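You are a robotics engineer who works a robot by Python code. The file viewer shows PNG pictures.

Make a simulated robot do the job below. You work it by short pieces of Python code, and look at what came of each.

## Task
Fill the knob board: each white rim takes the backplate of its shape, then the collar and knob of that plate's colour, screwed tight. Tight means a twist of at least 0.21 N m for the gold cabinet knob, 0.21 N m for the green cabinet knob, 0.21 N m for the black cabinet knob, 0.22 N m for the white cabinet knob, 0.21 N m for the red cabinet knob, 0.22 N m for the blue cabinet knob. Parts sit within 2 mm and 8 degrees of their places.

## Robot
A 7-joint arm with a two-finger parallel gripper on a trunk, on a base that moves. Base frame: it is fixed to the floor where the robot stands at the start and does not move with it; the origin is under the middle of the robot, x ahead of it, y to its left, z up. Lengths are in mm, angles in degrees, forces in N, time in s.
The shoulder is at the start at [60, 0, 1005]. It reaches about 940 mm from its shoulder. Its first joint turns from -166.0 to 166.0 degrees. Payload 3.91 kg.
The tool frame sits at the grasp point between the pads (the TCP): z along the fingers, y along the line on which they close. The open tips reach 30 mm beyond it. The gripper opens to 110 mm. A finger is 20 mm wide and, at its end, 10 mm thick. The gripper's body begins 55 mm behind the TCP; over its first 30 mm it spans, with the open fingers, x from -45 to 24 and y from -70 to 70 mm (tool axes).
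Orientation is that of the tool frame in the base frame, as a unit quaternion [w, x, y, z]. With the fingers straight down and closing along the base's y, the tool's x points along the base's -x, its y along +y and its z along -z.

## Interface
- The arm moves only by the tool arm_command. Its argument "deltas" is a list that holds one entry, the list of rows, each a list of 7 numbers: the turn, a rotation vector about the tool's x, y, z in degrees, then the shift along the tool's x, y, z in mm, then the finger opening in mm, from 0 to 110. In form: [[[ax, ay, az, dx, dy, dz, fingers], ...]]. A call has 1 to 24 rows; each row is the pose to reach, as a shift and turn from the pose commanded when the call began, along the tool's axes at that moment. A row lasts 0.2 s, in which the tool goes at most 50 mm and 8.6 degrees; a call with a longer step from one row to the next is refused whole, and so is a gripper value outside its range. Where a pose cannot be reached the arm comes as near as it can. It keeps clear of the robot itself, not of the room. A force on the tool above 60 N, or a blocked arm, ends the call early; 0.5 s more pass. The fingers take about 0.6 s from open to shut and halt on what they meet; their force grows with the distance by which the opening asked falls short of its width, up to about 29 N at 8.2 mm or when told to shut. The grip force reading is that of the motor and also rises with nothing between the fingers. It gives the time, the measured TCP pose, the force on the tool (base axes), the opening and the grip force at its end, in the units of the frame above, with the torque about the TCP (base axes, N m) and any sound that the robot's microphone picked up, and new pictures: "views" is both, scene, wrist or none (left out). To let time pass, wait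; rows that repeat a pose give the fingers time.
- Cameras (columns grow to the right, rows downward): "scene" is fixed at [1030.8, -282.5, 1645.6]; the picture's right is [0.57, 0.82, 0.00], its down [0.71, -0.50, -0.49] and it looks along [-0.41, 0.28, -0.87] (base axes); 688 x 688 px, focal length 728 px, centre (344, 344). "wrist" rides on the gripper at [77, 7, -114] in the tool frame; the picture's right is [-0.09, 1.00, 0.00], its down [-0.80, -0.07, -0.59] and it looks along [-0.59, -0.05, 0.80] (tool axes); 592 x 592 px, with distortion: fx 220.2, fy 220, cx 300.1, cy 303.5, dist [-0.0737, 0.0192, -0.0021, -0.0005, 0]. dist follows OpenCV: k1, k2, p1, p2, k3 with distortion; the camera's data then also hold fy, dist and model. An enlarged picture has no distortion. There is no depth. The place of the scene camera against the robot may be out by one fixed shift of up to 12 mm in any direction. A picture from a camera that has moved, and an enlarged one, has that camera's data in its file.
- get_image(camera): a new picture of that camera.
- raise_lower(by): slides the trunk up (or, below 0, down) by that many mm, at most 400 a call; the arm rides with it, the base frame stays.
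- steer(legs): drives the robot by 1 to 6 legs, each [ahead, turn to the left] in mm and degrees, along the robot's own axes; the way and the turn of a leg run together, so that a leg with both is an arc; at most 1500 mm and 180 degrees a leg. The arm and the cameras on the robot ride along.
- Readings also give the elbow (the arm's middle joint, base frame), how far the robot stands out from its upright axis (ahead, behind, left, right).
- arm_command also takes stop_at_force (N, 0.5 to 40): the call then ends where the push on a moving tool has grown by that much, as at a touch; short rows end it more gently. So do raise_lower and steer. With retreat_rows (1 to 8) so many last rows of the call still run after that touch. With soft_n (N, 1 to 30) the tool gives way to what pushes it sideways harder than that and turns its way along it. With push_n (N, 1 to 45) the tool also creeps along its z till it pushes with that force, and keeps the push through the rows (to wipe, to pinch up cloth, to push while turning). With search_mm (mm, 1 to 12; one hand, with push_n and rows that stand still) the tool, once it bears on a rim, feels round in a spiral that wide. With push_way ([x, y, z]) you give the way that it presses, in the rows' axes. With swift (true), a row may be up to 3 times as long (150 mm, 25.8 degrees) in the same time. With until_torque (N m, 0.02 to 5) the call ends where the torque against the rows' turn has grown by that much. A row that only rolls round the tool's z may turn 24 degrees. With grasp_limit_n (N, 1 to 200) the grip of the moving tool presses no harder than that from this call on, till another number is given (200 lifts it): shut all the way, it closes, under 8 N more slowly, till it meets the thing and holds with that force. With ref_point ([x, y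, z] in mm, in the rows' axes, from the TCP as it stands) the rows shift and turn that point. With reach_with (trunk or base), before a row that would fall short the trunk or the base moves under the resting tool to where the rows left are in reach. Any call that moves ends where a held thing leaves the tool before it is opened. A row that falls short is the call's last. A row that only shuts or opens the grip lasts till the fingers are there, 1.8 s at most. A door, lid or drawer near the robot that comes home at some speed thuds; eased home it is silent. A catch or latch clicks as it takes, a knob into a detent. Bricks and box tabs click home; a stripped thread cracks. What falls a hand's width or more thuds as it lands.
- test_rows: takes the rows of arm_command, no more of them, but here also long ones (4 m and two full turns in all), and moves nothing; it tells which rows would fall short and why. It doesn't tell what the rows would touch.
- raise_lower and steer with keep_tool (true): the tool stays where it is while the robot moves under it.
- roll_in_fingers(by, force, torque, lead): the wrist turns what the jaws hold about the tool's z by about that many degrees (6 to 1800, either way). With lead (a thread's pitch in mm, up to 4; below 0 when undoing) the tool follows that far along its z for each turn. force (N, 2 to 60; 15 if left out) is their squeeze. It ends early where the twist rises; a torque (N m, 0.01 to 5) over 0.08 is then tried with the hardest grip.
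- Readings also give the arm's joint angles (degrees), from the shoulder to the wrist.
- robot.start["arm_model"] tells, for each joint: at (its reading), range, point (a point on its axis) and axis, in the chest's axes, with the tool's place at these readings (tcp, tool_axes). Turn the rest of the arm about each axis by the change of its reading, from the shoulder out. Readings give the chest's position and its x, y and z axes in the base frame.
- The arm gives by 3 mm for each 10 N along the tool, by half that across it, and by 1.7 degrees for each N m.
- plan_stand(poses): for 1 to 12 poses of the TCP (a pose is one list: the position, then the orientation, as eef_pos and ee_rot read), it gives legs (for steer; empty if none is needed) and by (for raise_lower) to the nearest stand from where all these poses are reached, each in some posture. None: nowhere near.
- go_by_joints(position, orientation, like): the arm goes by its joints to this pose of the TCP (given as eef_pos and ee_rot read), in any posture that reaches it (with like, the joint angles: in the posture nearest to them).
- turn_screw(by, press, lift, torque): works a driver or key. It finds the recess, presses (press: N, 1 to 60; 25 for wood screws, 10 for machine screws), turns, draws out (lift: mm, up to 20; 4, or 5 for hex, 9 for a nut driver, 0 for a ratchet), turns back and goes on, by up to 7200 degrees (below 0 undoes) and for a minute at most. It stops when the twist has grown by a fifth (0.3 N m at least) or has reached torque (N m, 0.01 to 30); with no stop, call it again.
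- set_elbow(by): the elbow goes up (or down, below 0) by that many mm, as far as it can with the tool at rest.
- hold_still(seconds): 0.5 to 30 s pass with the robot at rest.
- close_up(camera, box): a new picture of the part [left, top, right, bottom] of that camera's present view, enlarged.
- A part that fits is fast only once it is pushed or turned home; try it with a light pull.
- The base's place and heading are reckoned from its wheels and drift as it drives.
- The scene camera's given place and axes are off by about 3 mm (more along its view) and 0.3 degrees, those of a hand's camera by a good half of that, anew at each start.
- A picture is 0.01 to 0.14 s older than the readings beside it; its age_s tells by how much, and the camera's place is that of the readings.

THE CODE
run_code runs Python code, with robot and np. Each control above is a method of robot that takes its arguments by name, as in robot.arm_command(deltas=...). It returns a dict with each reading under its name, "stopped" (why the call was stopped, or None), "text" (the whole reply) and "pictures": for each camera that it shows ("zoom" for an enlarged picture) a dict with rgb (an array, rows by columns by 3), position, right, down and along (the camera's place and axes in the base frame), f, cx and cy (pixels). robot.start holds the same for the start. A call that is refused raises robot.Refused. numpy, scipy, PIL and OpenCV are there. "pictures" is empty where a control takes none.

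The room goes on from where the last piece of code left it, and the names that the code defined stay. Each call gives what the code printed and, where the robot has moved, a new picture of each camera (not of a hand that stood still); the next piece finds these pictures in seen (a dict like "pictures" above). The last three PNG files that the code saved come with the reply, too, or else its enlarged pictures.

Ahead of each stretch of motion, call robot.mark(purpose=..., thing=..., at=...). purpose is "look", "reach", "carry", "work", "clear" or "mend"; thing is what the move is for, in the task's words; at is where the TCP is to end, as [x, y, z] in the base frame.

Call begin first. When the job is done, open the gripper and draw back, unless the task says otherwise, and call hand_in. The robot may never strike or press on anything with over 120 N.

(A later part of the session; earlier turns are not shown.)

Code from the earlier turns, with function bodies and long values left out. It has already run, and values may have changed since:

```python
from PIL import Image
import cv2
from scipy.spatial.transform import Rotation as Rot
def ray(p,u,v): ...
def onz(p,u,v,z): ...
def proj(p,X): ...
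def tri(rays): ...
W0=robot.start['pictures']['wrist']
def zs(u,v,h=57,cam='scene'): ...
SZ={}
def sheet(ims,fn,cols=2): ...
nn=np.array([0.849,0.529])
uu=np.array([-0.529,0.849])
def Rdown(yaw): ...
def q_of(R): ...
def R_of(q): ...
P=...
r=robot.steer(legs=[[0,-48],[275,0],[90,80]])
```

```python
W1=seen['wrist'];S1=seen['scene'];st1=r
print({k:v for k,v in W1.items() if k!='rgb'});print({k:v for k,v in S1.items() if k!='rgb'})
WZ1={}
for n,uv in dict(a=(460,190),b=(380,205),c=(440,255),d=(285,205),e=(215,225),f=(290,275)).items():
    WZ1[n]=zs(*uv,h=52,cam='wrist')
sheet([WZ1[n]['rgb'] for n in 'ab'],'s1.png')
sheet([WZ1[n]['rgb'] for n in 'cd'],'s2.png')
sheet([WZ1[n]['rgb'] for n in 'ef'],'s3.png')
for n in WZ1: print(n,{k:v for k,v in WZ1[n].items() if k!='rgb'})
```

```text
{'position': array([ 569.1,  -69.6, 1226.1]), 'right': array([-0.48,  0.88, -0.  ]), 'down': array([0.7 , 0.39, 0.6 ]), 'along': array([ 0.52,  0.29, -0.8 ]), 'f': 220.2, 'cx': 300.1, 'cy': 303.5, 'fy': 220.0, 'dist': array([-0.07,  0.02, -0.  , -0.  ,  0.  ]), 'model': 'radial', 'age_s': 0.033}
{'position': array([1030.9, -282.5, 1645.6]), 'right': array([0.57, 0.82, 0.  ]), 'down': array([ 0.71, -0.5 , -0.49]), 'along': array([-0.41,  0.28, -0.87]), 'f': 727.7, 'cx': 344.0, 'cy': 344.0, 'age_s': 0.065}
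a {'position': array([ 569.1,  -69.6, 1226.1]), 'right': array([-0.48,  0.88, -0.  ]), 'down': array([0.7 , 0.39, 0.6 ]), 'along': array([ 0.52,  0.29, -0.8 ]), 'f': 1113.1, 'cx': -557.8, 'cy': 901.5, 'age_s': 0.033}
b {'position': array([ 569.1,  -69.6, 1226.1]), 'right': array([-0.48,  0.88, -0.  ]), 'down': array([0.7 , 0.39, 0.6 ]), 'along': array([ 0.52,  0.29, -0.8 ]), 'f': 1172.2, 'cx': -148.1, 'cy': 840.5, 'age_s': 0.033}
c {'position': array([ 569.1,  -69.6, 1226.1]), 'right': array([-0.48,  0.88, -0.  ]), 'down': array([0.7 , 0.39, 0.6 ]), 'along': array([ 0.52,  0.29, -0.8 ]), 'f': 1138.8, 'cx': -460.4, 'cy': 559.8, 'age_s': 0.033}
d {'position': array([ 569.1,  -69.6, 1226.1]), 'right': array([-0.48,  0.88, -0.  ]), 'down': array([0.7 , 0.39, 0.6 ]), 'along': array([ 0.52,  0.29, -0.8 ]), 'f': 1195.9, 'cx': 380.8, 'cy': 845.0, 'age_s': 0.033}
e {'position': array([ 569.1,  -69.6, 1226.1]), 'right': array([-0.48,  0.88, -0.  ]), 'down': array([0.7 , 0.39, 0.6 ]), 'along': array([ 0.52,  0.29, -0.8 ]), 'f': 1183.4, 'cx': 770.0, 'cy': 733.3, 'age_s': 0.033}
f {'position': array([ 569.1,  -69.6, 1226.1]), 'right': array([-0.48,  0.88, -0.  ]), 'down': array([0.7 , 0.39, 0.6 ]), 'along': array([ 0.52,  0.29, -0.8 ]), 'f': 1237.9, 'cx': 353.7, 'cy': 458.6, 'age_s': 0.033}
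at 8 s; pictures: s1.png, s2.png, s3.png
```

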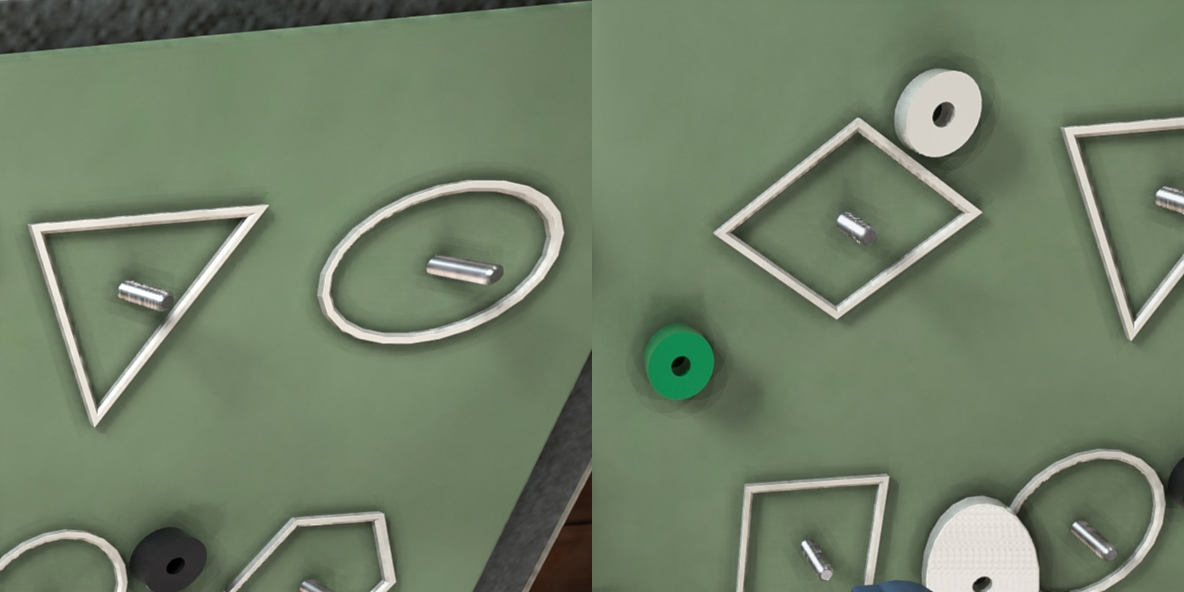

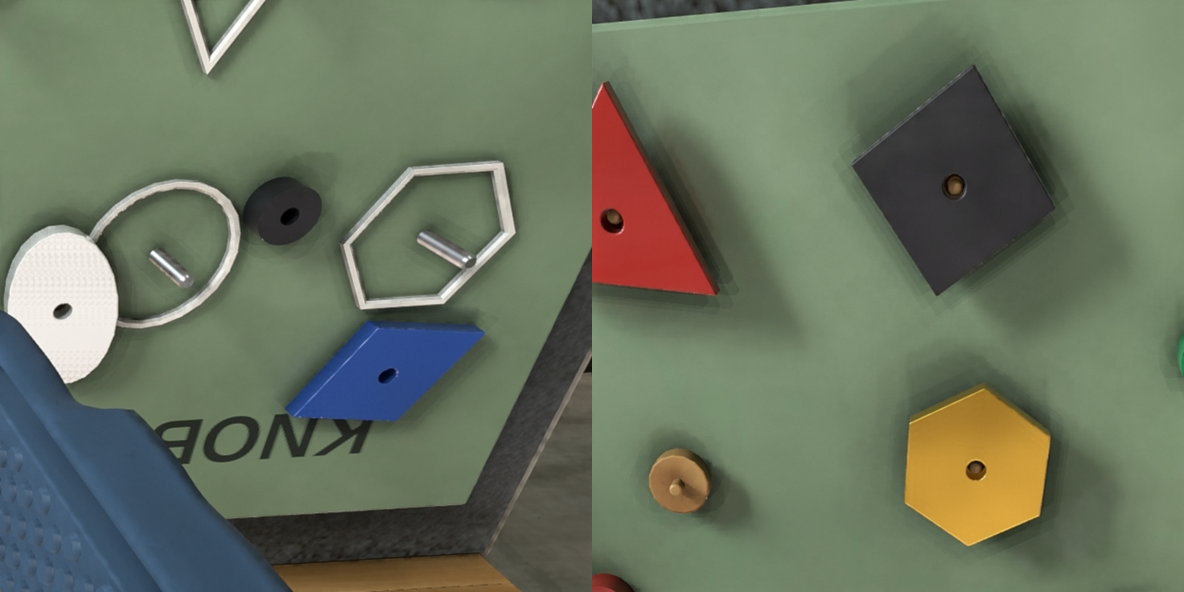

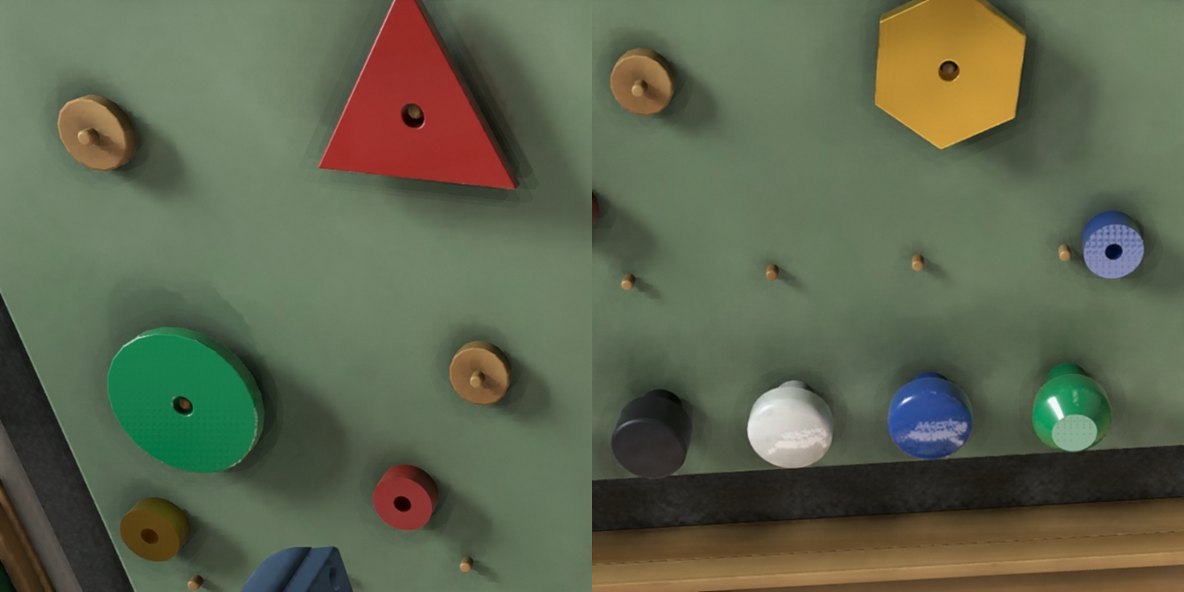

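```python
from scipy.optimize import least_squares
from scipy import ndimage as ndi
def corr(p,d):
    # d: 3 shift (camera axes, mm), 3 turn (camera axes, deg)
    Rm=np.stack([p['right'],p['down'],p['along']],1)
    U,_,Vt=np.linalg.svd(Rm);Rm=U@Vt
    q=dict(p);q['position']=np.array(p['position'])+Rm@d[:3]
    R2=Rm@Rot.from_rotvec(np.radians(d[3:])).as_matrix()
    q['right'],q['down'],q['along']=R2[:,0],R2[:,1],R2[:,2];return q
def is_scene(p): return p['position'][2]>1600
OBS=[] # (name,pic,uv,sigma)
def add(p,s=1.0,**kw):
    for k,uv in kw.items(): OBS.append((k,p,np.array(uv,float),s))
add(SZ['tri'],r_tri0=(314,210),r_tri1=(194,438),r_tri2=(511,409),s_tri=(345,286),c_white=(96,537))
add(SZ['dia'],r_dia0=(421,216),r_dia1=(233,315),r_dia2=(276,503),r_dia3=(469,398),s_dia=(353,294),c_white=(271,217),c_green=(418,577))
add(SZ['sq'],r_sq0=(273,218),r_sq1=(191,400),r_sq2=(413,479),r_sq3=(490,295),s_sq=(354,287),w_white=(511,130),c_blue=(354,663))
add(SZ['oval'],s_oval=(354,275))
add(SZ['circ'],s_circ=(359,239),c_black=(337,132),w_white=(367,426))
add(SZ['bluepl'],b_blue=(353,341),s_hex=(139,221))
add(SZ['blackpl'],p_black=(344,339));add(SZ['goldpl'],p_gold=(341,339));add(SZ['redpl'],p_red=(333,315))
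add(SZ['greenpl'],p_green=(346,343),c_gold=(525,635));add(SZ['redcol'],g_peg=(268,179),c_red=(403,445))
add(WZ1['a'],r_tri1=(30,225),r_tri0=(269,205),r_tri2=(95,428),s_tri=(168,303),s_oval=(497,274),c_black=(175,566))
add(WZ1['b'],r_dia1=(266,118),r_dia2=(121,233),r_dia3=(245,320),r_dia0=(391,212),c_white=(351,114),c_green=(89,365),r_sq1=(153,484),r_sq0=(296,475),s_sq=(234,574),s_dia=(277,237))
add(WZ1['c'],b_blue=(388,376),c_black=(290,216),w_white=(62,311),s_hex=(471,262),s_circ=(187,282))
add(WZ1['d'],p_black=(363,186),p_gold=(384,470),p_red=(20,221),g_peg=(84,489))
add(WZ1['e'],p_red=(413,116),p_green=(183,406),c_gold=(149,536),c_red=(402,504),g_peg=(476,380))
add(WZ1['f'],c_blue=(521,251),p_gold=(357,70))
def BA(verbose=True):
    names=sorted({o[0] for o in OBS});groups=sorted({n[0] for n in names})
    X0=np.array([tri([ray(o[1],*o[2]) for o in OBS if o[0]==n]+[])[0] if len({tuple(np.round(o[1]['position'],-1)) for o in OBS if o[0]==n})>1 else onz([o for o in OBS if o[0]==n][0][1],*[o for o in OBS if o[0]==n][0][2],790) for n in names])
    z0=[np.mean([X0[i,2] for i,n in enumerate(names) if n[0]==g]) for g in groups]
    def un(x):
        ds,dw=x[:6],x[6:12];z=dict(zip(groups,x[12:12+len(groups)]));xy=x[12+len(groups):].reshape(-1,2)
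        return ds,dw,{n:np.r_[xy[i],z[n[0]]] for i,n in enumerate(names)}
    def f(x):
        ds,dw,P=un(x);res=[];cache={}
        for n,p,uv,s in OBS:
            if id(p) not in cache: cache[id(p)]=corr(p,ds if is_scene(p) else dw)
            res+=list((proj(cache[id(p)],P[n])[0]-uv)/s)
        return np.r_[res,ds[:3]/15,ds[3:]/1.0,dw[:3]/1.5,dw[3:]/0.17]
    sol=least_squares(f,np.r_[np.zeros(12),z0,X0[:,:2].ravel()],loss='soft_l1')
    ds,dw,P=un(sol.x)
    if verbose:
        print('ds',ds,'dw',dw,'rms',np.sqrt(np.mean(sol.fun[:-12]**2)))
        for n in names: print(n,P[n],[np.round(np.hypot(*sol.fun[2*i:2*i+2]),1).item() for i,o in enumerate(OBS) if o[0]==n])
    return ds,dw,P
DS,DW,PT=BA()
def C(p): return corr(p,DS if is_scene(p) else DW)
```

```text
ds [18.21 -0.43  1.88  0.1  -0.52 -1.1 ] dw [-0.06 -0.07 -0.07 -0.    0.06  0.11] rms 0.5024806702802629
b_blue [593.14 358.51 788.01] [0.1, 0.1]
c_black [565.62 261.28 791.78] [0.2, 0.6, 0.3]
c_blue [732.09  94.7  791.78] [0.1, 0.2]
c_gold [ 885.58 -183.23  791.78] [0.2, 0.5]
c_green [627.13  58.47 791.78] [0.5, 0.6]
c_red [822.25 -97.89 791.78] [0.2, 0.3]
c_white [524.88  86.59 791.78] [0.1, 0.2, 0.4]
g_peg [760.33 -89.53 791.97] [0.1, 0.5, 0.6]
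p_black [623.19 -46.34 795.24] [0.7, 0.9]
p_gold [699.61   3.81 795.24] [0.2, 0.4, 0.0]
p_green [ 821.05 -182.57  795.24] [0.2, 0.5]
p_red [ 685.21 -138.62  795.24] [0.4, 0.2, 0.3]
r_dia0 [538.77 121.17 782.3 ] [0.7, 1.1]
r_dia1 [538.03  66.85 782.3 ] [0.7, 0.9]
r_dia2 [587.81  45.87 782.3 ] [0.6, 0.9]
r_dia3 [588.7  100.42 782.3 ] [0.7, 1.5]
r_sq0 [623.18 155.06 782.3 ] [0.6, 1.4]
r_sq1 [653.03 109.18 782.3 ] [0.7, 2.6]
r_sq2 [698.18 138.88 782.3 ] [0.0]
r_sq3 [668.52 184.52 782.3 ] [0.0]
r_tri0 [464.77 193.36 782.3 ] [0.2, 0.2]
r_tri1 [507.85 127.02 782.3 ] [1.1, 1.0]
r_tri2 [543.38 197.46 782.3 ] [0.7, 2.1]
s_circ [602.76 235.82 807.59] [0.2, 0.2]
s_dia [563.31  83.7  807.59] [0.4, 0.4]
s_hex [544.55 324.88 807.59] [0.2, 0.2]
s_oval [447.28 261.47 807.59] [0.4, 0.5]
s_sq [660.62 146.9  807.59] [0.3, 0.4]
s_tri [505.39 172.56 807.59] [0.8, 1.4]
w_white [637.94 213.64 789.8 ] [0.4, 0.5, 0.3]
at 8 s; pictures: none, as the robot has not moved
```

```python
def rz(a): return Rot.from_euler('z',a,degrees=True).as_matrix()
def ell(a,b,n=72):
    t=np.linspace(0,2*np.pi,n,endpoint=False);return np.c_[a*np.cos(t),b*np.sin(t),0*t],np.c_[-a*np.sin(t),b*np.cos(t),0*t]
def poly(V,n=12,m=0.12):
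    V=np.array(V,float);P=[];T=[]
    for i in range(len(V)):
        A,B=V[i],V[(i+1)%len(V)]
        for s in np.linspace(m,1-m,n): P.append(np.r_[A+(B-A)*s,0]);T.append(np.r_[B-A,0])
    return np.array(P),np.array(T)
def reg(k,R): return [(R*np.cos(2*np.pi*i/k),R*np.sin(2*np.pi*i/k)) for i in range(k)]
def shape(kind,s):
    if kind=='ell': return ell(s[0],s[1])
    if kind=='circ': return ell(s[0],s[0],48)
    if kind=='dia': return poly([(s[0],0),(0,s[1]),(-s[0],0),(0,-s[1])])
    return poly(reg({'tri':3,'sq':4,'hex':6}[kind],s[0]))
_sm={}
def smooth(p):
    k=id(p['rgb'])
    if k not in _sm: _sm[k]=(p['rgb'],ndi.gaussian_filter(p['rgb'].astype(np.float32),(0.8,0.8,0)))
    return _sm[k][1]
def edges(p,P,T,w,thr=4,key=None):
    # nearest strong edge along the normal; returns points, normals, ok
    im=smooth(p);uv=proj(p,P);t=proj(p,P+0.01*T/np.linalg.norm(T,axis=1)[:,None])-uv;t/=np.linalg.norm(t,axis=1)[:,None];nrm=np.c_[t[:,1],-t[:,0]]
    s=np.arange(-w-1,w+1.01,0.5);prof=0
    for o in (-1.5,0,1.5):
        G=uv[:,None,:]+s[None,:,None]*nrm[:,None,:]+o*t[:,None,:]-0.5
        prof=prof+np.stack([ndi.map_coordinates(im[...,c],[G[...,1],G[...,0]],order=1,mode='nearest') for c in range(3)],-1)/3
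    if key is not None: prof=key(prof)[...,None]
    g=np.linalg.norm(prof[:,2:]-prof[:,:-2],axis=-1);ss=s[1:-1]
    i=np.argmax(g[:,1:-1]*np.exp(-0.5*(ss[1:-1]/(w*1.2))**2),1)+1;k=np.arange(len(P))
    a_,b_,c_=g[k,i-1],g[k,i],g[k,i+1];den=a_-2*b_+c_
    off=ss[i]+0.5*np.clip(0.5*(a_-c_)/np.where(np.abs(den)<1e-6,-1e-6,den),-1,1)
    H,W=im.shape[:2];ok=(b_>thr)&(uv[:,0]>3)&(uv[:,0]<W-3)&(uv[:,1]>3)&(uv[:,1]<H-3)&(np.abs(off)<w-0.3)
    return uv+off[:,None]*nrm,nrm,ok
def efit(model,x0,pics,ws=(8,4,2.5),prior=None,key=None,thr=4):
    # model(x,pic)-> P,T (3D pts, tangents), fixed count;  pics already corrected
    x=np.array(x0,float);xi=x.copy()
    for w in ws:
        D=[]
        for p in pics:
            o=model(x,p);e,nrm,ok=edges(p,o[0],o[1],w,thr,key)
            if len(o)>2: ok&=o[2]
            D.append((p,e[ok],nrm[ok],ok))
        def f(x):
            r=[np.sum((proj(p,model(x,p)[0][ok])-e)*n,1) for p,e,n,ok in D if ok.any()]
            return np.concatenate(r+([(x-xi)/np.array(prior)*0.7] if prior is not None else []))
        sol=least_squares(f,x,loss='cauchy',f_scale=0.7,x_scale=1.0);x=sol.x
    return x,float(np.median(np.abs(sol.fun))),[int(d[3].sum()) for d in D]
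def overlay(p,Ps,col=(255,0,255),scale=1,box=None):
    im=p['rgb'].copy();o=np.zeros(2)
    if box is not None: im=im[box[1]:box[3],box[0]:box[2]].copy();o=np.array(box[:2])
    if scale!=1: im=cv2.resize(im,None,fx=scale,fy=scale,interpolation=cv2.INTER_CUBIC)
    for P in Ps:
        for u,v in (proj(p,P)-o)*scale-0.5:
            if abs(u)<5000 and abs(v)<5000: cv2.circle(im,(int(round(u*16)),int(round(v*16))),14,col,-1,cv2.LINE_AA,4)
    return im
def solid(kind,s,c,Rm,th,p,hole=None):
    # outline of a prism: top edge on far side, bottom edge on the near side (silhouette); plus hole's top edge
    P,T=shape(kind,s);N=np.c_[T[:,1],-T[:,0],0*T[:,0]]@Rm.T
    Pw=P@Rm.T+c;Tw=T@Rm.T
    near=np.sum(N*(p['position']-Pw),1)>0
    Pw=Pw-near[:,None]*th*Rm[:,2]
    if hole:
        h,ht=ell(hole,hole,24);Pw=np.r_[Pw,h@Rm.T+c];Tw=np.r_[Tw,ht@Rm.T]
    return Pw,Tw
def tilt(a,b): return Rot.from_rotvec(np.radians([a,b,0])).as_matrix()
FIT={}
# rims (outer silhouette)
rim0=dict(oval=('ell',122,[39,26],['oval'],'a'),tri=('tri',123,[45.5],['tri'],'a'),dia=('dia',123,[45,29],['dia'],'b'),sq=('sq',168,[38.5],['sq'],'b'),hex=('hex',123,[36],['hex'],'c'),circ=('circ',0,[33],['circ'],'c'))
ims=[]
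for n,(kind,ang,s,sc,wr) in rim0.items():
    pics=[C(SZ[k]) for k in sc]+[C(WZ1[wr])]
    m=lambda x,p:solid(kind,x[4:],np.r_[x[:3]],rz(x[3]),3.0,p)
    x,e,cnt=efit(m,[*PT['s_'+n][:2],782.3,ang,*s],pics,prior=[2,2,0.3,5]+[3]*len(s));FIT['rim_'+n]=x;print(n,x,round(e,2),cnt)
    ims.append(overlay(pics[0],[m(x,pics[0])[0]],box=[150,170,530,530]))
sheet(ims,'s1.png',3)
pl0=dict(white=('ell',PT['w_white'],62,[36,22.5],'circ','c'),blue=('dia',PT['b_blue'],-40,[38,24],'bluepl','c'),black=('sq',PT['p_black'],15,[33],'blackpl','d'),gold=('hex',PT['p_gold'],-30,[31],'goldpl','d'),red=('tri',PT['p_red'],-39,[38],'redpl','e'),green=('circ',PT['p_green'],0,[28],'greenpl','e'))
for n,uvs in dict(bluepl=[(324,227),(455,338),(383,462),(251,349)],blackpl=[(231,259),(439,239),(460,422),(248,443)],goldpl=[(347,224),(460,288),(455,407),(336,461),(222,395),(229,276)],redpl=[(190,226),(498,242),(316,486)]).items():
    z=788 if n=='bluepl' else 795.2
    V=np.array([onz(C(SZ[n]),*uv,z)[:2] for uv in uvs]);V-=V.mean(0);print(n,np.degrees(np.arctan2(V[:,1],V[:,0])),np.hypot(*V.T))
```

```text
oval [447.67 261.37 782.78 122.99  38.88  24.76] 0.27 [69, 70]
tri [505.51 172.39 782.3  131.    45.44] 0.55 [7, 14]
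dia [563.34  83.76 782.26 123.16  44.91  30.52] 0.23 [47, 48]
sq [660.53 147.16 782.13 168.07  38.38] 0.35 [48, 34]
hex [545.01 324.68 782.86 123.09  33.48] 0.25 [72, 72]
circ [602.95 235.85 782.72   0.    30.76] 0.26 [35, 40]
bluepl [ 150.58   60.1   -29.36 -119.19] [38.01 25.81 37.7  25.85]
blackpl [-162.02  107.92   17.87  -71.94] [33.   32.91 32.92 32.85]
goldpl [ 142.98   82.88   23.04  -36.95  -96.83 -156.74] [28.9  29.15 28.88 28.79 29.07 29.02]
redpl [-156.69   83.27  -36.6 ] [37.77 37.69 37.7 ]
at 8 s; pictures: s1.png
```

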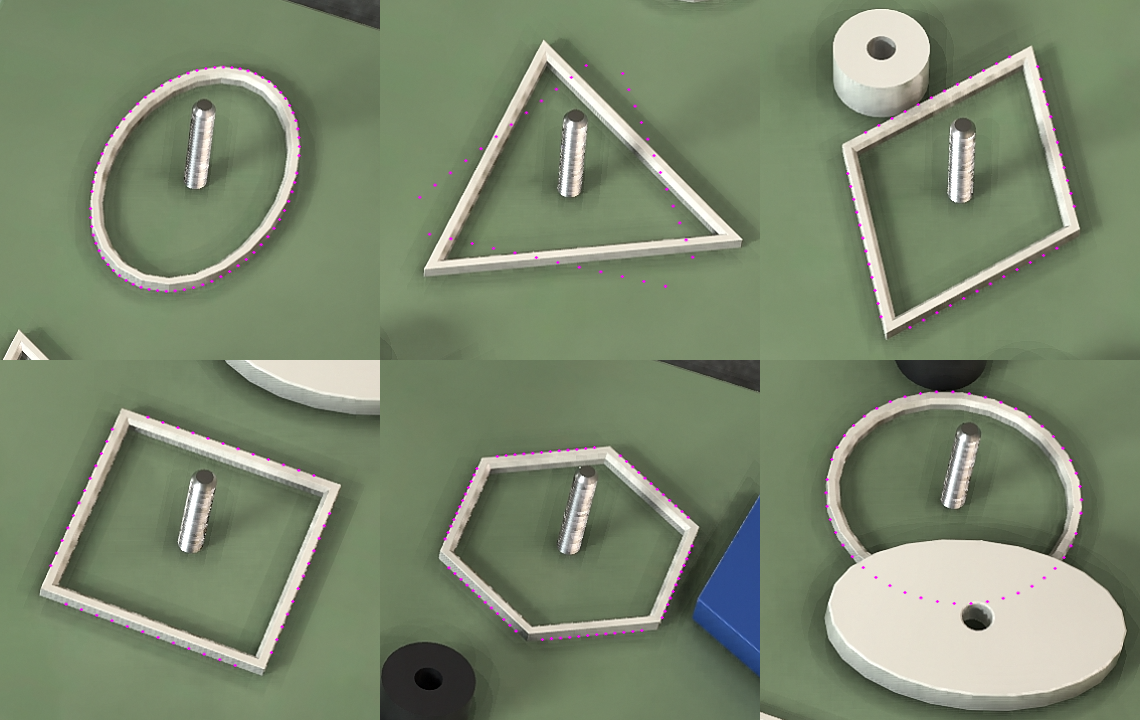

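```python
pics=[C(SZ['tri']),C(WZ1['a'])]
m=lambda x,p:solid('tri',x[4:],np.r_[x[:3]],rz(x[3]),3.0,p)
x,e,cnt=efit(m,[*PT['s_tri'][:2],782.3,33,45.4],pics,prior=[2,2,0.3,5,3]);FIT['rim_tri']=x;print(x,e,cnt)
Vw=np.array([onz(C(SZ['circ']),*uv,790)[:2] for uv in [(218,414),(516,440)]]);aw=np.degrees(np.arctan2(*(Vw[1]-Vw[0])[::-1]));print(aw)
pl0=dict(white=('ell',PT['w_white'],aw,[35,21],'circ',['b','c']),blue=('dia',PT['b_blue'],150.6,[38,25.8],'bluepl',['c']),black=('sq',PT['p_black'],17.9,[33],'blackpl',['d']),gold=('hex',PT['p_gold'],23,[29],'goldpl',['d']),red=('tri',PT['p_red'],83.3,[37.7],'redpl',['e']),green=('circ',PT['p_green'],0,[27],'greenpl',['e']))
ims=[]
for n,(kind,c0,ang,s,sc,wr) in pl0.items():
    pics=[C(SZ[sc])]+[C(WZ1[k]) for k in wr]
    m=lambda x,p:solid(kind,x[8:],np.r_[x[:3]],tilt(x[4],x[5])@rz(x[3]),x[6],p,hole=x[7])
    tl=5 if n=='white' else 0.05
    t0=[2,3.5] if n=='white' else [0,0]
    x,e,cnt=efit(m,[*c0,ang,*t0,8,3.8,*s],pics,ws=(10,6,4,2.5) if n=='white' else (5,3,2.5),prior=[2,2,1,5,tl,tl,1,0.5]+[3]*len(s));FIT['pl_'+n]=x;print(n,x,round(e,2),cnt)
    ims.append(overlay(pics[0],[m(x,pics[0])[0]],box=[170,180,550,540]))
    if n=='white': Image.fromarray(overlay(pics[2],[m(x,pics[2])[0]],box=[0,180,250,420],scale=3)).save('s2.png')
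sheet(ims,'s1.png',3)
fz=[robot.close_up(camera='wrist',box=b)['pictures']['zoom'] for b in ([140,245,240,345],[365,240,465,340])]
sheet([f['rgb'] for f in fz],'s3.png')
```

```text
[504.54 172.92 783.    33.1   44.27] 0.12344216644665396 [36, 24]
50.408435332257994
white [637.96 214.06 789.18  50.32   2.78   4.11   7.38   3.56  35.    21.06] 0.36 [95, 55, 80]
blue [593.35 358.3  787.79 150.5   -0.     0.     7.43   3.49  38.13  26.03] 0.2 [72, 72]
black [623.35 -46.32 794.91  18.12  -0.     0.     7.66   3.56  33.05] 0.3 [70, 59]
gold [699.99   3.91 795.1   23.19  -0.    -0.01   7.88   3.61  29.07] 0.37 [96, 96]
red [ 685.37 -138.72  794.88   83.02    0.     -0.      7.93    3.63   38.09] 0.14 [60, 60]
green [ 821.23 -182.56  794.99    0.      0.     -0.      7.43    3.62   27.01] 0.25 [71, 72]
at 8 s; pictures: s2.png, s1.png, s3.png
```

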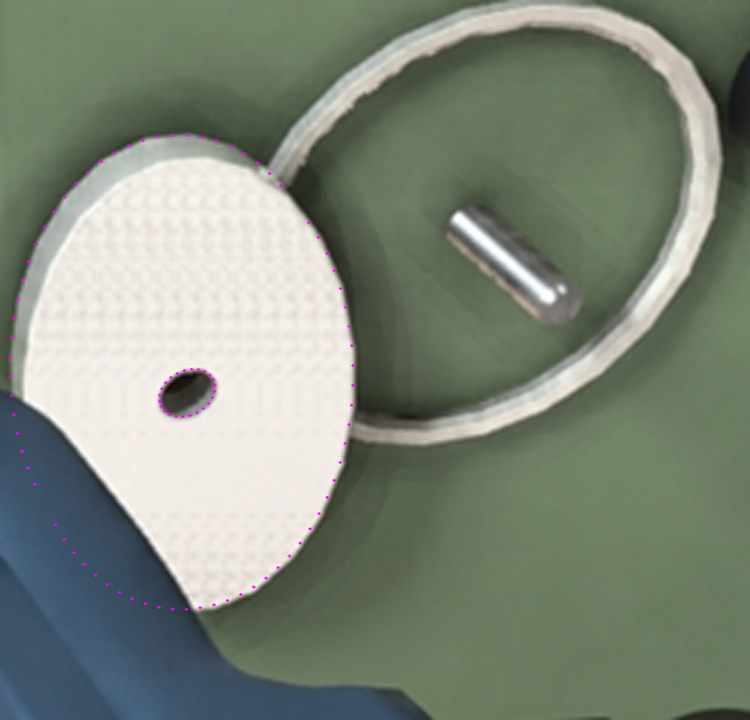

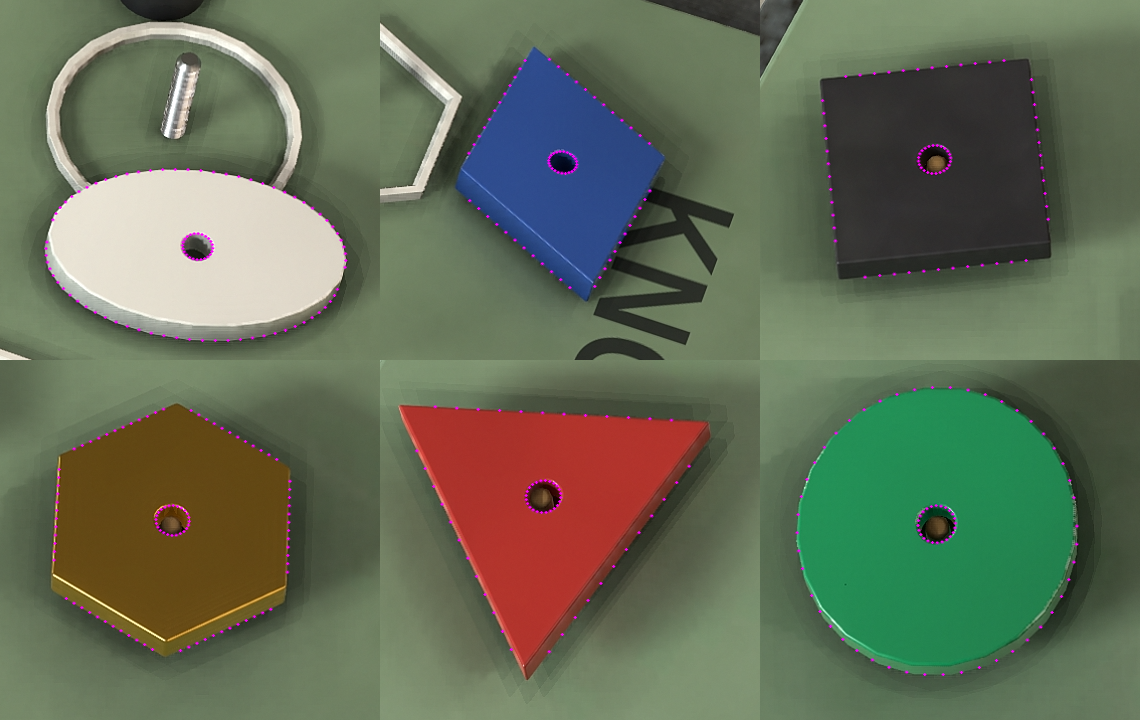

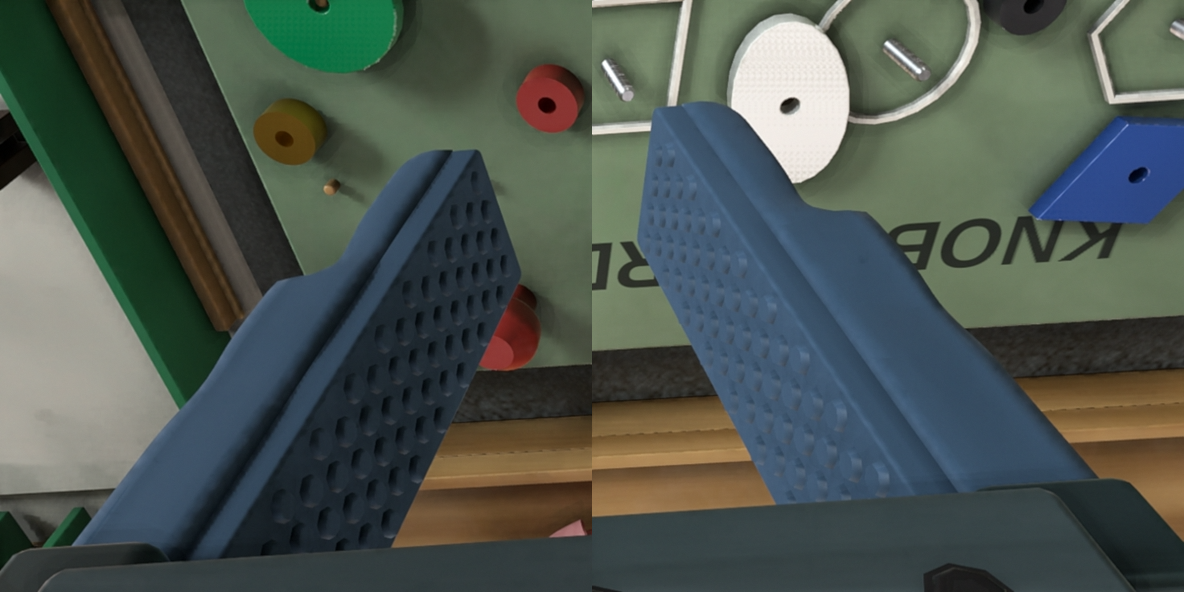

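```python
cur=r
def pose(r=None):
    r=r or cur;return np.array(r['eef_pos'],float),R_of(r['ee_rot'])
def tool_ray(p,uv,r=None):
    t,R=pose(r);o,d=ray(p,*uv);return R.inv().apply(o-t),R.inv().apply(d)
for p,uv,y in [(fz[0],(479,150),-55),(fz[0],(522,275),-55),(fz[1],(63,108),55),(fz[1],(46,238),55),(fz[0],(275,281),-72),(fz[1],(274,211),72)]:
    o,d=tool_ray(p,uv);print(o+d*(y-o[1])/d[1], o+d*(10-o[0])/d[0])
print(o, pose()[1].inv().apply(np.array([W1['right'],W1['down'],W1['along']]))*1000)
print(Rot.from_matrix(np.stack([W0['right'],W0['down'],W0['along']],1)).as_rotvec(degrees=True), W0['right']*1e4,W1['right']*1e4)
print(cur['ee_rot'],cur['eef_pos'],type(cur['eef_pos']))
```

```text
[  8.8  -55.    23.77] [ 10.   -53.89  21.31]
[-10.12 -55.    23.92] [ 10.   -40.38  -8.38]
[ 7.21 55.   28.01] [10.   53.09 22.25]
[-11.63  55.    28.06] [10.   43.33 -7.08]
[  6.3 -72.    0.1] [ 10.   -67.78  -5.97]
[ 4.06 72.    4.72] [10.   66.7  -5.11]
[  76.11    7.67 -114.5 ] [[ -86.41  996.23    1.2 ]
 [-799.91  -68.61 -596.2 ]
 [-593.91  -52.5   802.9 ]]
[110.34 101.05  33.31] [ 878. 9961.   -2.] [-4828.  8757.   -12.]
[0.0, -0.291, 0.957, 0.0] [636.6, -33.6, 1111.6] <class 'list'>
at 8 s; pictures: none, as the robot has not moved
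```

```python
for uv in [(63,108),(90,103),(125,103),(150,118),(180,160),(212,207),(240,211),(274,211),(350,318),(500,478)]:
    o,d=tool_ray(fz[1],uv);print(uv,o+d*(7.2-o[0])/d[0],o+d*(4-o[0])/d[0])
f2=robot.close_up(camera='scene',box=[230,170,340,280])['pictures']['zoom']
t,R=pose()
pts=[t+R.apply([x,y,z]) for x in (-10,10) for y in (-55,-65) for z in (30,0)]
Image.fromarray(overlay(C(f2),[np.array(pts)])).save('s1.png')
print(proj(C(f2),np.array(pts)))
```

```text
(63, 108) [ 7.2  55.01 28.04] [ 4.   57.21 34.66]
(90, 103) [ 7.2  58.57 28.85] [ 4.   60.94 35.51]
(125, 103) [ 7.2  62.65 28.07] [ 4.   65.21 34.69]
(150, 118) [ 7.2  64.18 23.42] [ 4.   66.81 29.82]
(180, 160) [ 7.2  63.88 12.26] [ 4.   66.49 18.15]
(212, 207) [ 7.2  63.42  1.29] [ 4.   66.01  6.67]
(240, 211) [ 7.2  65.88  0.04] [ 4.   68.58  5.36]
(274, 211) [ 7.2  69.2  -0.47] [ 4.   72.06  4.82]
(350, 318) [  7.2   67.91 -20.53] [  4.    70.71 -16.16]
(500, 478) [  7.2   69.1  -42.93] [  4.    71.95 -39.61]
[[440.16 577.62]
 [429.82 455.99]
 [412.87 627.26]
 [401.38 506.74]
 [320.91 536.6 ]
 [305.99 414.06]
 [292.98 585.7 ]
 [276.86 464.23]]
at 8 s; pictures: s1.png
```

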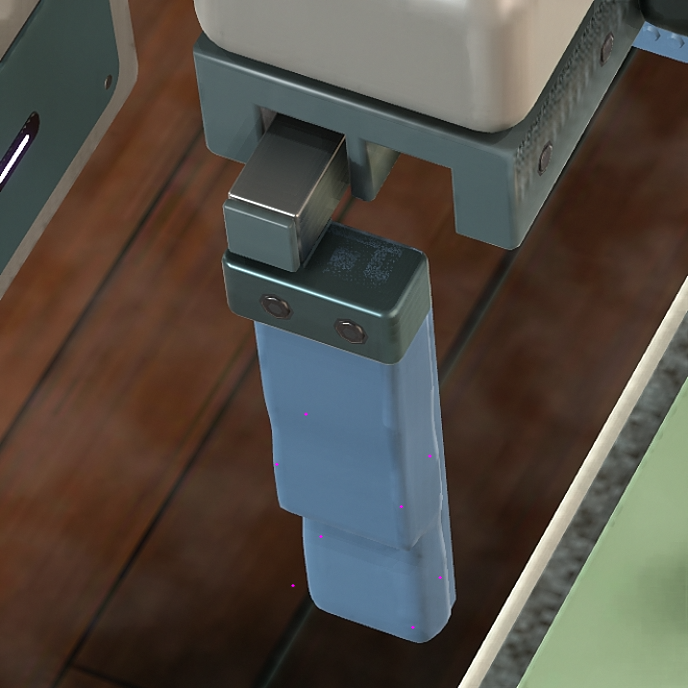

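```python
from scipy.spatial.transform import Slerp
CMD=[np.array(cur['eef_pos'],float),Rdown(33.85),110.0]
LOG=[]
def rows_for(path):
    p0,R0=CMD[0],CMD[1]
    return [[*map(float,(R0.inv()*R).as_rotvec(degrees=True)),*map(float,R0.inv().apply(p-p0)),float(w)] for p,R,w in path]
def send(path,resync=None,show=True,**kw):
    global cur
    r=robot.arm_command(deltas=[rows_for(path)],**kw);cur=r
    if r['stopped'] or resync:
        CMD[0]=np.array(r['eef_pos'],float);CMD[1]=path[-1][1] if (CMD[1].inv()*path[-1][1]).magnitude()<1e-3 else R_of(r['ee_rot']);CMD[2]=path[-1][2]
    else: CMD[:]=[np.array(path[-1][0],float),path[-1][1],path[-1][2]]
    LOG.append((CMD[0].copy(),CMD[1],r['eef_pos'],r['ee_rot'],r['stopped']))
    if show: rep(r)
    return r
def rep(r):
    print('t',r['time'],'pos',r['eef_pos'],'d',np.array(r['eef_pos'])-CMD[0],'dR',(R_of(r['ee_rot'])*CMD[1].inv()).as_rotvec(degrees=True),'F',r['contact_force'],'T',r['ft_torque'],'w',r['width'],'g',r['grasp_force'],'j',r['joint angles'],'stop',r['stopped'])
    ex=[l for l in r['text'].split('\n') if l.split(':')[0] not in ('time','eef_pos','ee_rot','contact_force','ft_torque','width','grasp_force','joint angles','elbow','trunk travel left (down, up)','robot x, y, heading','stands out','chest position','chest axes')]
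    if ex: print('   ',ex)
def plan(pts,R1=None,w1=None,v=40,blend=25,rot_span=(0,1),w_span=(0,1),nmin=1,start=None):
    # flowing path through pts (corners rounded), eased at both ends
    p0,R0,w0=start or CMD;R1=R0 if R1 is None else R1;w1=w0 if w1 is None else w1
    V=[np.array(p0,float)]+[np.array(p,float) for p in pts];Q=[V[0]]
    for i in range(1,len(V)-1):
        a_,b_,c_=V[i-1:i+2];la,lc=np.linalg.norm(a_-b_),np.linalg.norm(c_-b_)
        A=b_+(a_-b_)/max(la,1e-9)*min(blend,la*.5);Cc=b_+(c_-b_)/max(lc,1e-9)*min(blend,lc*.5)
        Q+=[(1-s)**2*A+2*s*(1-s)*b_+s*s*Cc for s in np.linspace(0,1,9)]
    Q=np.array(Q+[V[-1]]);L=np.r_[0,np.cumsum(np.linalg.norm(np.diff(Q,axis=0),axis=1)+1e-9)]
    rv=(R0.inv()*R1).as_rotvec()
    def ease(t,a=0.25):
        vm=1/(1-a);return np.where(t<a,vm*t*t/(2*a),np.where(t>1-a,1-vm*(1-t)**2/(2*a),vm*(t-a/2)))
    for n in range(nmin,200):
        t=np.arange(n+1)/n;s=ease(t)
        P=np.stack([np.interp(s*L[-1],L,Q[:,k]) for k in range(3)],1)
        f=ease(np.clip((t-rot_span[0])/(rot_span[1]-rot_span[0]),0,1),0.12);g=np.clip((t-w_span[0])/(w_span[1]-w_span[0]),0,1)
        if np.max(np.linalg.norm(np.diff(P,axis=0),axis=1))<=v and np.max(np.diff(f))*np.degrees(np.linalg.norm(rv))<=8.4: break
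    return [(P[i],R0*Rot.from_rotvec(rv*f[i]),w0+(w1-w0)*g[i]) for i in range(1,n+1)]
def go(pts,R1=None,w1=None,views=None,**kw):
    pk={k:kw.pop(k) for k in ('v','blend','rot_span','w_span','nmin') if k in kw}
    path=plan(pts,R1,w1,**pk)
    while len(path)>24:
        r=send(path[:24],show=False,**kw);path=path[24:]
        if r['stopped']: rep(r);return r
    return send(path,**kw)
x=FIT['pl_white'];Rw=Rot.from_rotvec(np.radians([x[4],x[5],0]))*Rdown(x[3]);nz=-Rw.apply([0,0,1])
tgt=x[:3]+nz*(28+45)
path=plan([tgt+nz*40,tgt],Rw,52,v=45,blend=60);print(len(path),robot.test_rows(deltas=[rows_for(path)])['text'])
robot.mark(purpose='reach',thing='white backplate',at=list(x[:3]+nz*24))
r=send(path)
```

```text
11 every row is in reach
t 10.2 pos [644.3, 212.3, 860.6] d [ 1.11  1.78 -1.31] dR [-0.01 -0.02  0.15] F [-0.4, 0.5, 0.1] T [-0.02, -0.02, 0.0] w 52.1 g 0.0 j [-8.3, 34.9, 8.5, 102.4, 0.1, 43.4, -1.2] stop None
    ["joints allow a turn about the tool's z of: [220.0, -220.0]"]
at 10 s; pictures: scene, wrist
```

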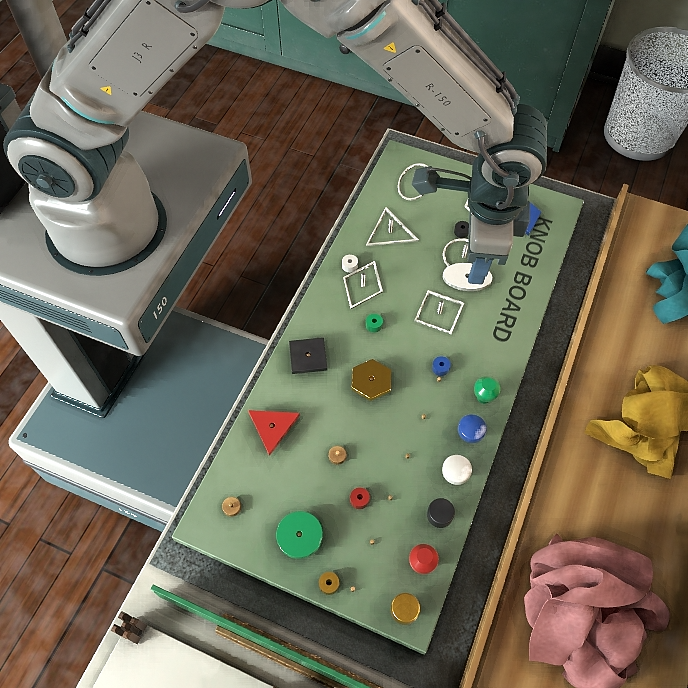

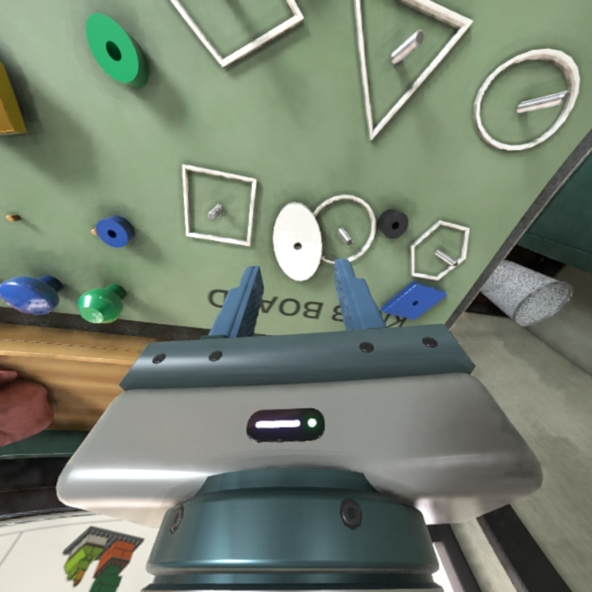

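```python
W2=seen['wrist'];st2=r
WZ2={}
for n,(u,v,h) in dict(a=(318,235,55),b=(420,255,60),c=(220,205,55),d=(410,75,75),e=(525,100,62),f=(70,270,70),g=(120,52,50),h=(250,50,50)).items():
    WZ2[n]=zs(u,v,h=h,cam='wrist')
S2f=zs(478,262)
def marks(p,names=None):
    return overlay(C(p),[np.array([PT[n] for n in PT if (PT[n]-p['position'])@p['along']>10])])
sheet([marks(WZ2[n]) for n in 'ab'],'s1.png')
sheet([marks(WZ2[n]) for n in 'cd'],'s2.png')
sheet([marks(WZ2[n]) for n in 'eg'],'s3.png')
t,R=pose();print(R.inv().apply(W2['position']-t))
for k in 'abcdeg':
    q=C(WZ2[k]);print(k,{n:tuple(proj(q,PT[n])[0].round(1).tolist()) for n in PT if np.all((proj(q,PT[n])[0]>0)&(proj(q,PT[n])[0]<592))})
```

```text
[  77.82    7.48 -114.54]
a {'s_circ': (463.5, 347.7), 'w_white': (192.1, 369.0)}
b {'b_blue': (261.8, 531.2), 'c_black': (169.7, 174.6), 's_hex': (458.0, 347.5)}
c {'r_sq0': (502.9, 186.2), 'r_sq1': (113.0, 96.9), 'r_sq2': (143.7, 469.0), 'r_sq3': (471.1, 525.0), 's_sq': (275.9, 376.3)}
d {'r_tri0': (530.3, 115.1), 'r_tri2': (142.8, 562.9), 's_tri': (332.2, 168.1)}
e {'s_oval': (468.2, 308.7)}
g {'c_green': (293.2, 320.4)}
at 10 s; pictures: s1.png, s2.png, s3.png
```

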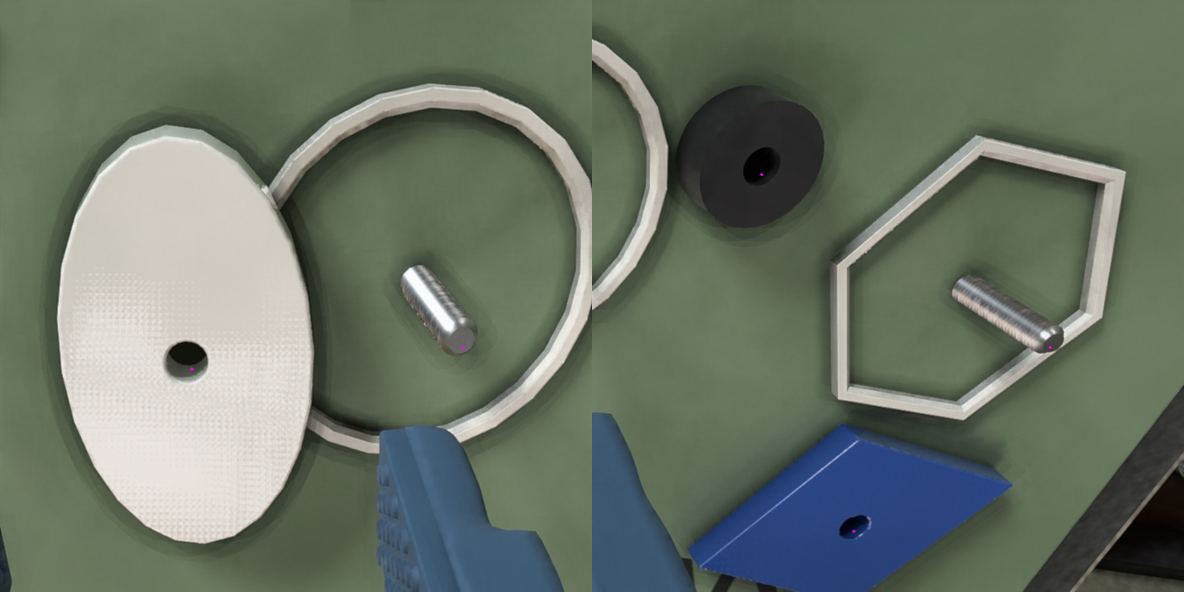

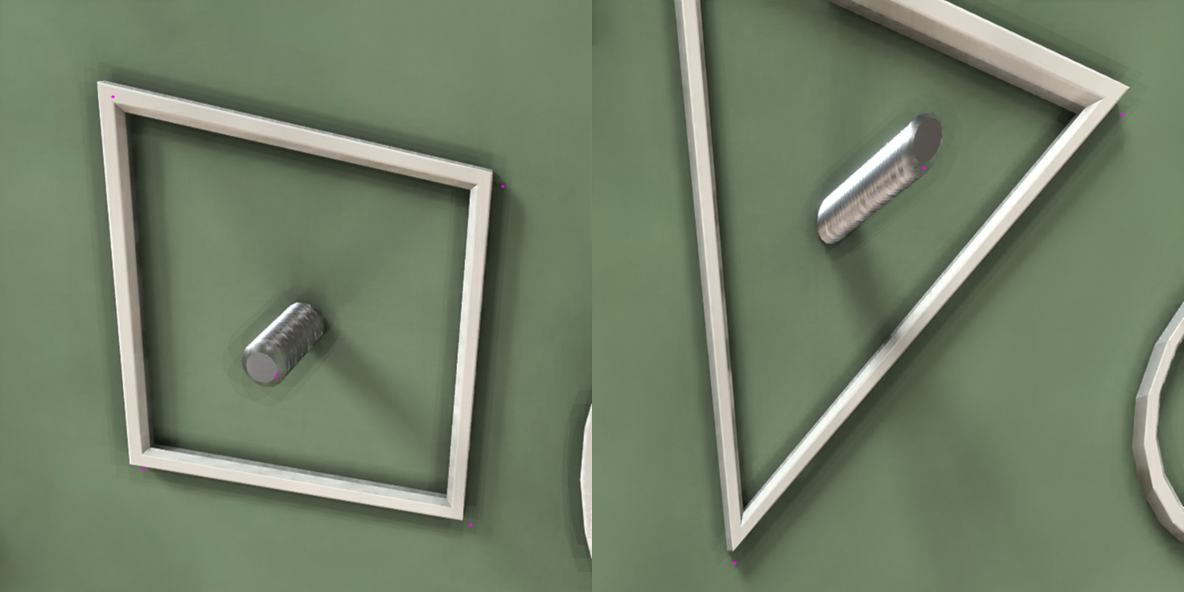

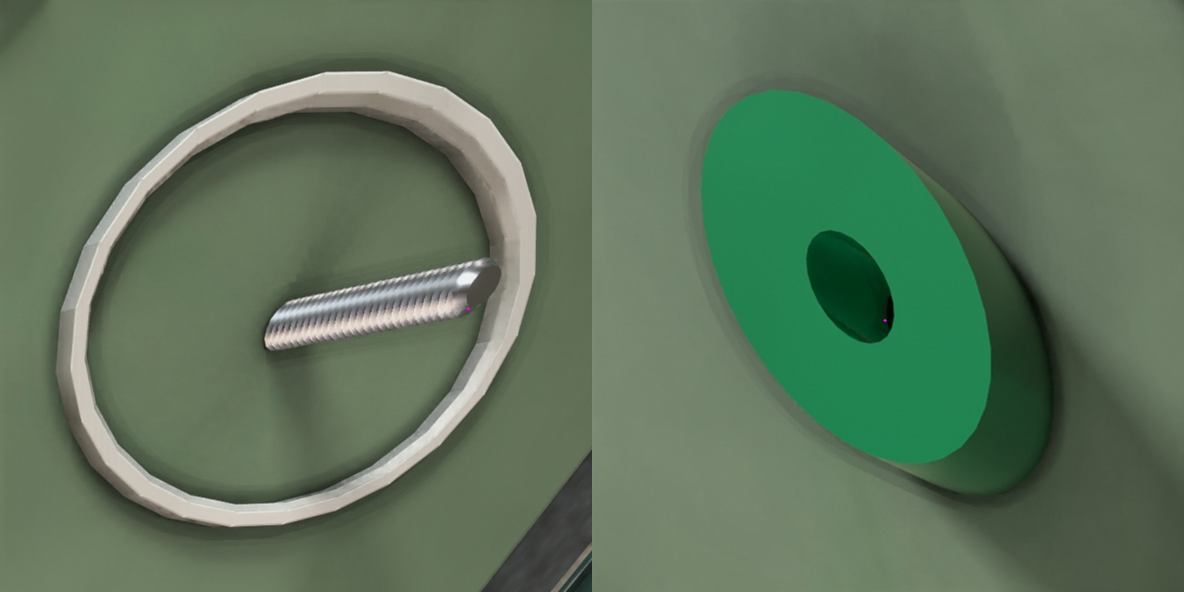

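```python
add(WZ2['a'],s_circ=(461,340),w_white=(186,361))
add(WZ2['b'],b_blue=(263,527),c_black=(169.5,166),s_hex=(463,339.5))
add(WZ2['c'],s=1.5,r_sq0=(493,172),r_sq1=(98,82),r_sq2=(130,464),r_sq3=(462,519),s_sq=(260,367))
add(WZ2['d'],s=1.5,r_tri0=(538,88),r_tri2=(141,551),s_tri=(337,141))
add(WZ2['e'],s=1.5,s_oval=(484,286))
add(WZ2['g'],s=2,c_green=(258,286))
def vkey(p): return tuple(np.round(p['position'],1))
def BA(verbose=True,vs=(0.3,0.04)):
    names=sorted({o[0] for o in OBS});groups=sorted({n[0] for n in names})
    views=sorted({vkey(o[1]) for o in OBS if not is_scene(o[1])});nv=len(views)
    X0=np.array([PT[n] if n in PT else onz(C([o for o in OBS if o[0]==n][0][1]),*[o for o in OBS if o[0]==n][0][2],795) for n in names])
    z0=[np.mean([X0[i,2] for i,n in enumerate(names) if n[0]==g]) for g in groups]
    def un(x):
        ds,dw=x[:6],x[6:12];dv=x[12:12+6*nv].reshape(-1,6);k=12+6*nv
        z=dict(zip(groups,x[k:k+len(groups)]));xy=x[k+len(groups):].reshape(-1,2)
        return ds,dw,dv,{n:np.r_[xy[i],z[n[0]]] for i,n in enumerate(names)}
    def f(x):
        ds,dw,dv,P=un(x);res=[];cache={}
        for n,p,uv,s in OBS:
            if id(p) not in cache: cache[id(p)]=corr(p,ds if is_scene(p) else dw+dv[views.index(vkey(p))])
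            res+=list((proj(cache[id(p)],P[n])[0]-uv)/s)
        return np.r_[res,ds[:3]/15,ds[3:]/1.0,dw[:3]/[1.2,1.2,2],dw[3:]/0.17,(dv/np.repeat(vs,3)).ravel()]
    sol=least_squares(f,np.r_[DS,DW,np.zeros(6*nv),z0,X0[:,:2].ravel()])
    ds,dw,dv,P=un(sol.x)
    if verbose:
        sd=np.sqrt(np.diag(np.linalg.inv(sol.jac.T@sol.jac)))
        print('ds',ds,'dw',dw,'sd',sd[6:12],'rms',np.sqrt(np.mean(sol.fun[:2*len(OBS)]**2)));print(dv)
        if verbose==2:
          for n in names: print(n,P[n],[np.round(np.hypot(*sol.fun[2*i:2*i+2]),1).item() for i,o in enumerate(OBS) if o[0]==n])
    return ds,dw,dict(zip(views,dv)),P
DS,DW,DV,PT=BA(2)
def C(p): return corr(p,DS if is_scene(p) else DW+DV.get(vkey(p),0))
t,R=pose()
pts=[t+R.apply([x,y,z]) for x in (-10,10) for y in (-26,-36) for z in (30,0)]
fz2=[robot.close_up(camera='wrist',box=b)['pictures']['zoom'] for b in ([205,245,305,345],[300,240,400,340])]
pts2=[t+R.apply([x,y,z]) for x in (-10,10) for y in (-26,26) for z in (30,25,0)]
sheet([overlay(C(f),[np.array(pts2)]) for f in fz2],'s2.png')
Image.fromarray(overlay(C(S2f),[np.array(pts)],box=[250,250,450,520],scale=3)).save('s1.png')
```

```text
ds [19.37 -2.01  5.81  0.08 -0.64 -1.14] dw [-0.34  0.06  0.11 -0.03  0.07  0.05] sd [1.15 1.17 1.76 0.09 0.09 0.11] rms 0.5043545147032759
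[[-0.06 -0.1   0.01  0.01  0.01 -0.03]
 [ 0.04  0.11 -0.01 -0.02 -0.    0.03]]
b_blue [592.82 355.05 790.55] [0.1, 0.5, 0.4]
c_black [565.78 258.23 794.77] [0.3, 0.3, 0.5, 0.4]
c_blue [731.26  93.27 794.77] [0.1, 0.2]
c_gold [ 884.07 -182.43  794.77] [0.3, 0.6]
c_green [627.12  57.17 794.77] [0.3, 0.9, 0.3]
c_red [821.05 -97.78 794.77] [0.1, 0.2]
c_white [525.49  84.92 794.77] [0.1, 0.2, 0.4]
g_peg [759.52 -89.57 794.94] [0.2, 0.4, 0.7]
p_black [623.25 -46.87 798.19] [0.7, 0.9]
p_gold [699.1    3.02 798.19] [0.2, 0.4, 0.1]
p_green [ 819.97 -181.87  798.19] [0.2, 0.5]
p_red [ 684.97 -138.43  798.19] [0.4, 0.2, 0.3]
r_dia0 [539.21 119.29 785.32] [0.8, 1.1]
r_dia1 [538.56  65.34 785.32] [0.6, 0.9]
r_dia2 [588.01  44.6  785.32] [0.6, 0.9]
r_dia3 [588.88  98.76 785.32] [0.9, 1.4]
r_sq0 [622.92 152.97 785.32] [1.0, 1.2, 0.4]
r_sq1 [652.54 107.61 785.32] [1.4, 2.3, 0.6]
r_sq2 [697.66 137.15 785.32] [0.7, 0.8]
r_sq3 [668.07 182.32 785.32] [0.2, 0.2]
r_tri0 [465.62 190.76 785.32] [0.3, 0.4, 0.4]
r_tri1 [508.52 125.03 785.32] [1.1, 1.1]
r_tri2 [543.87 195.02 785.32] [1.3, 1.8, 0.2]
s_circ [602.65 233.23 810.41] [0.2, 0.3, 0.2]
s_dia [563.63  82.15 810.41] [0.4, 0.4]
s_hex [544.59 321.28 810.41] [1.0, 0.4, 1.0]
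s_oval [448.32 258.42 810.41] [0.0, 0.8, 0.3]
s_sq [660.33 144.94 810.41] [0.2, 0.9, 0.7]
s_tri [505.93 170.34 810.41] [1.1, 1.3, 0.6]
w_white [637.54 211.19 792.6 ] [0.3, 0.7, 0.1, 0.4]
at 10 s; pictures: s2.png, s1.png
```

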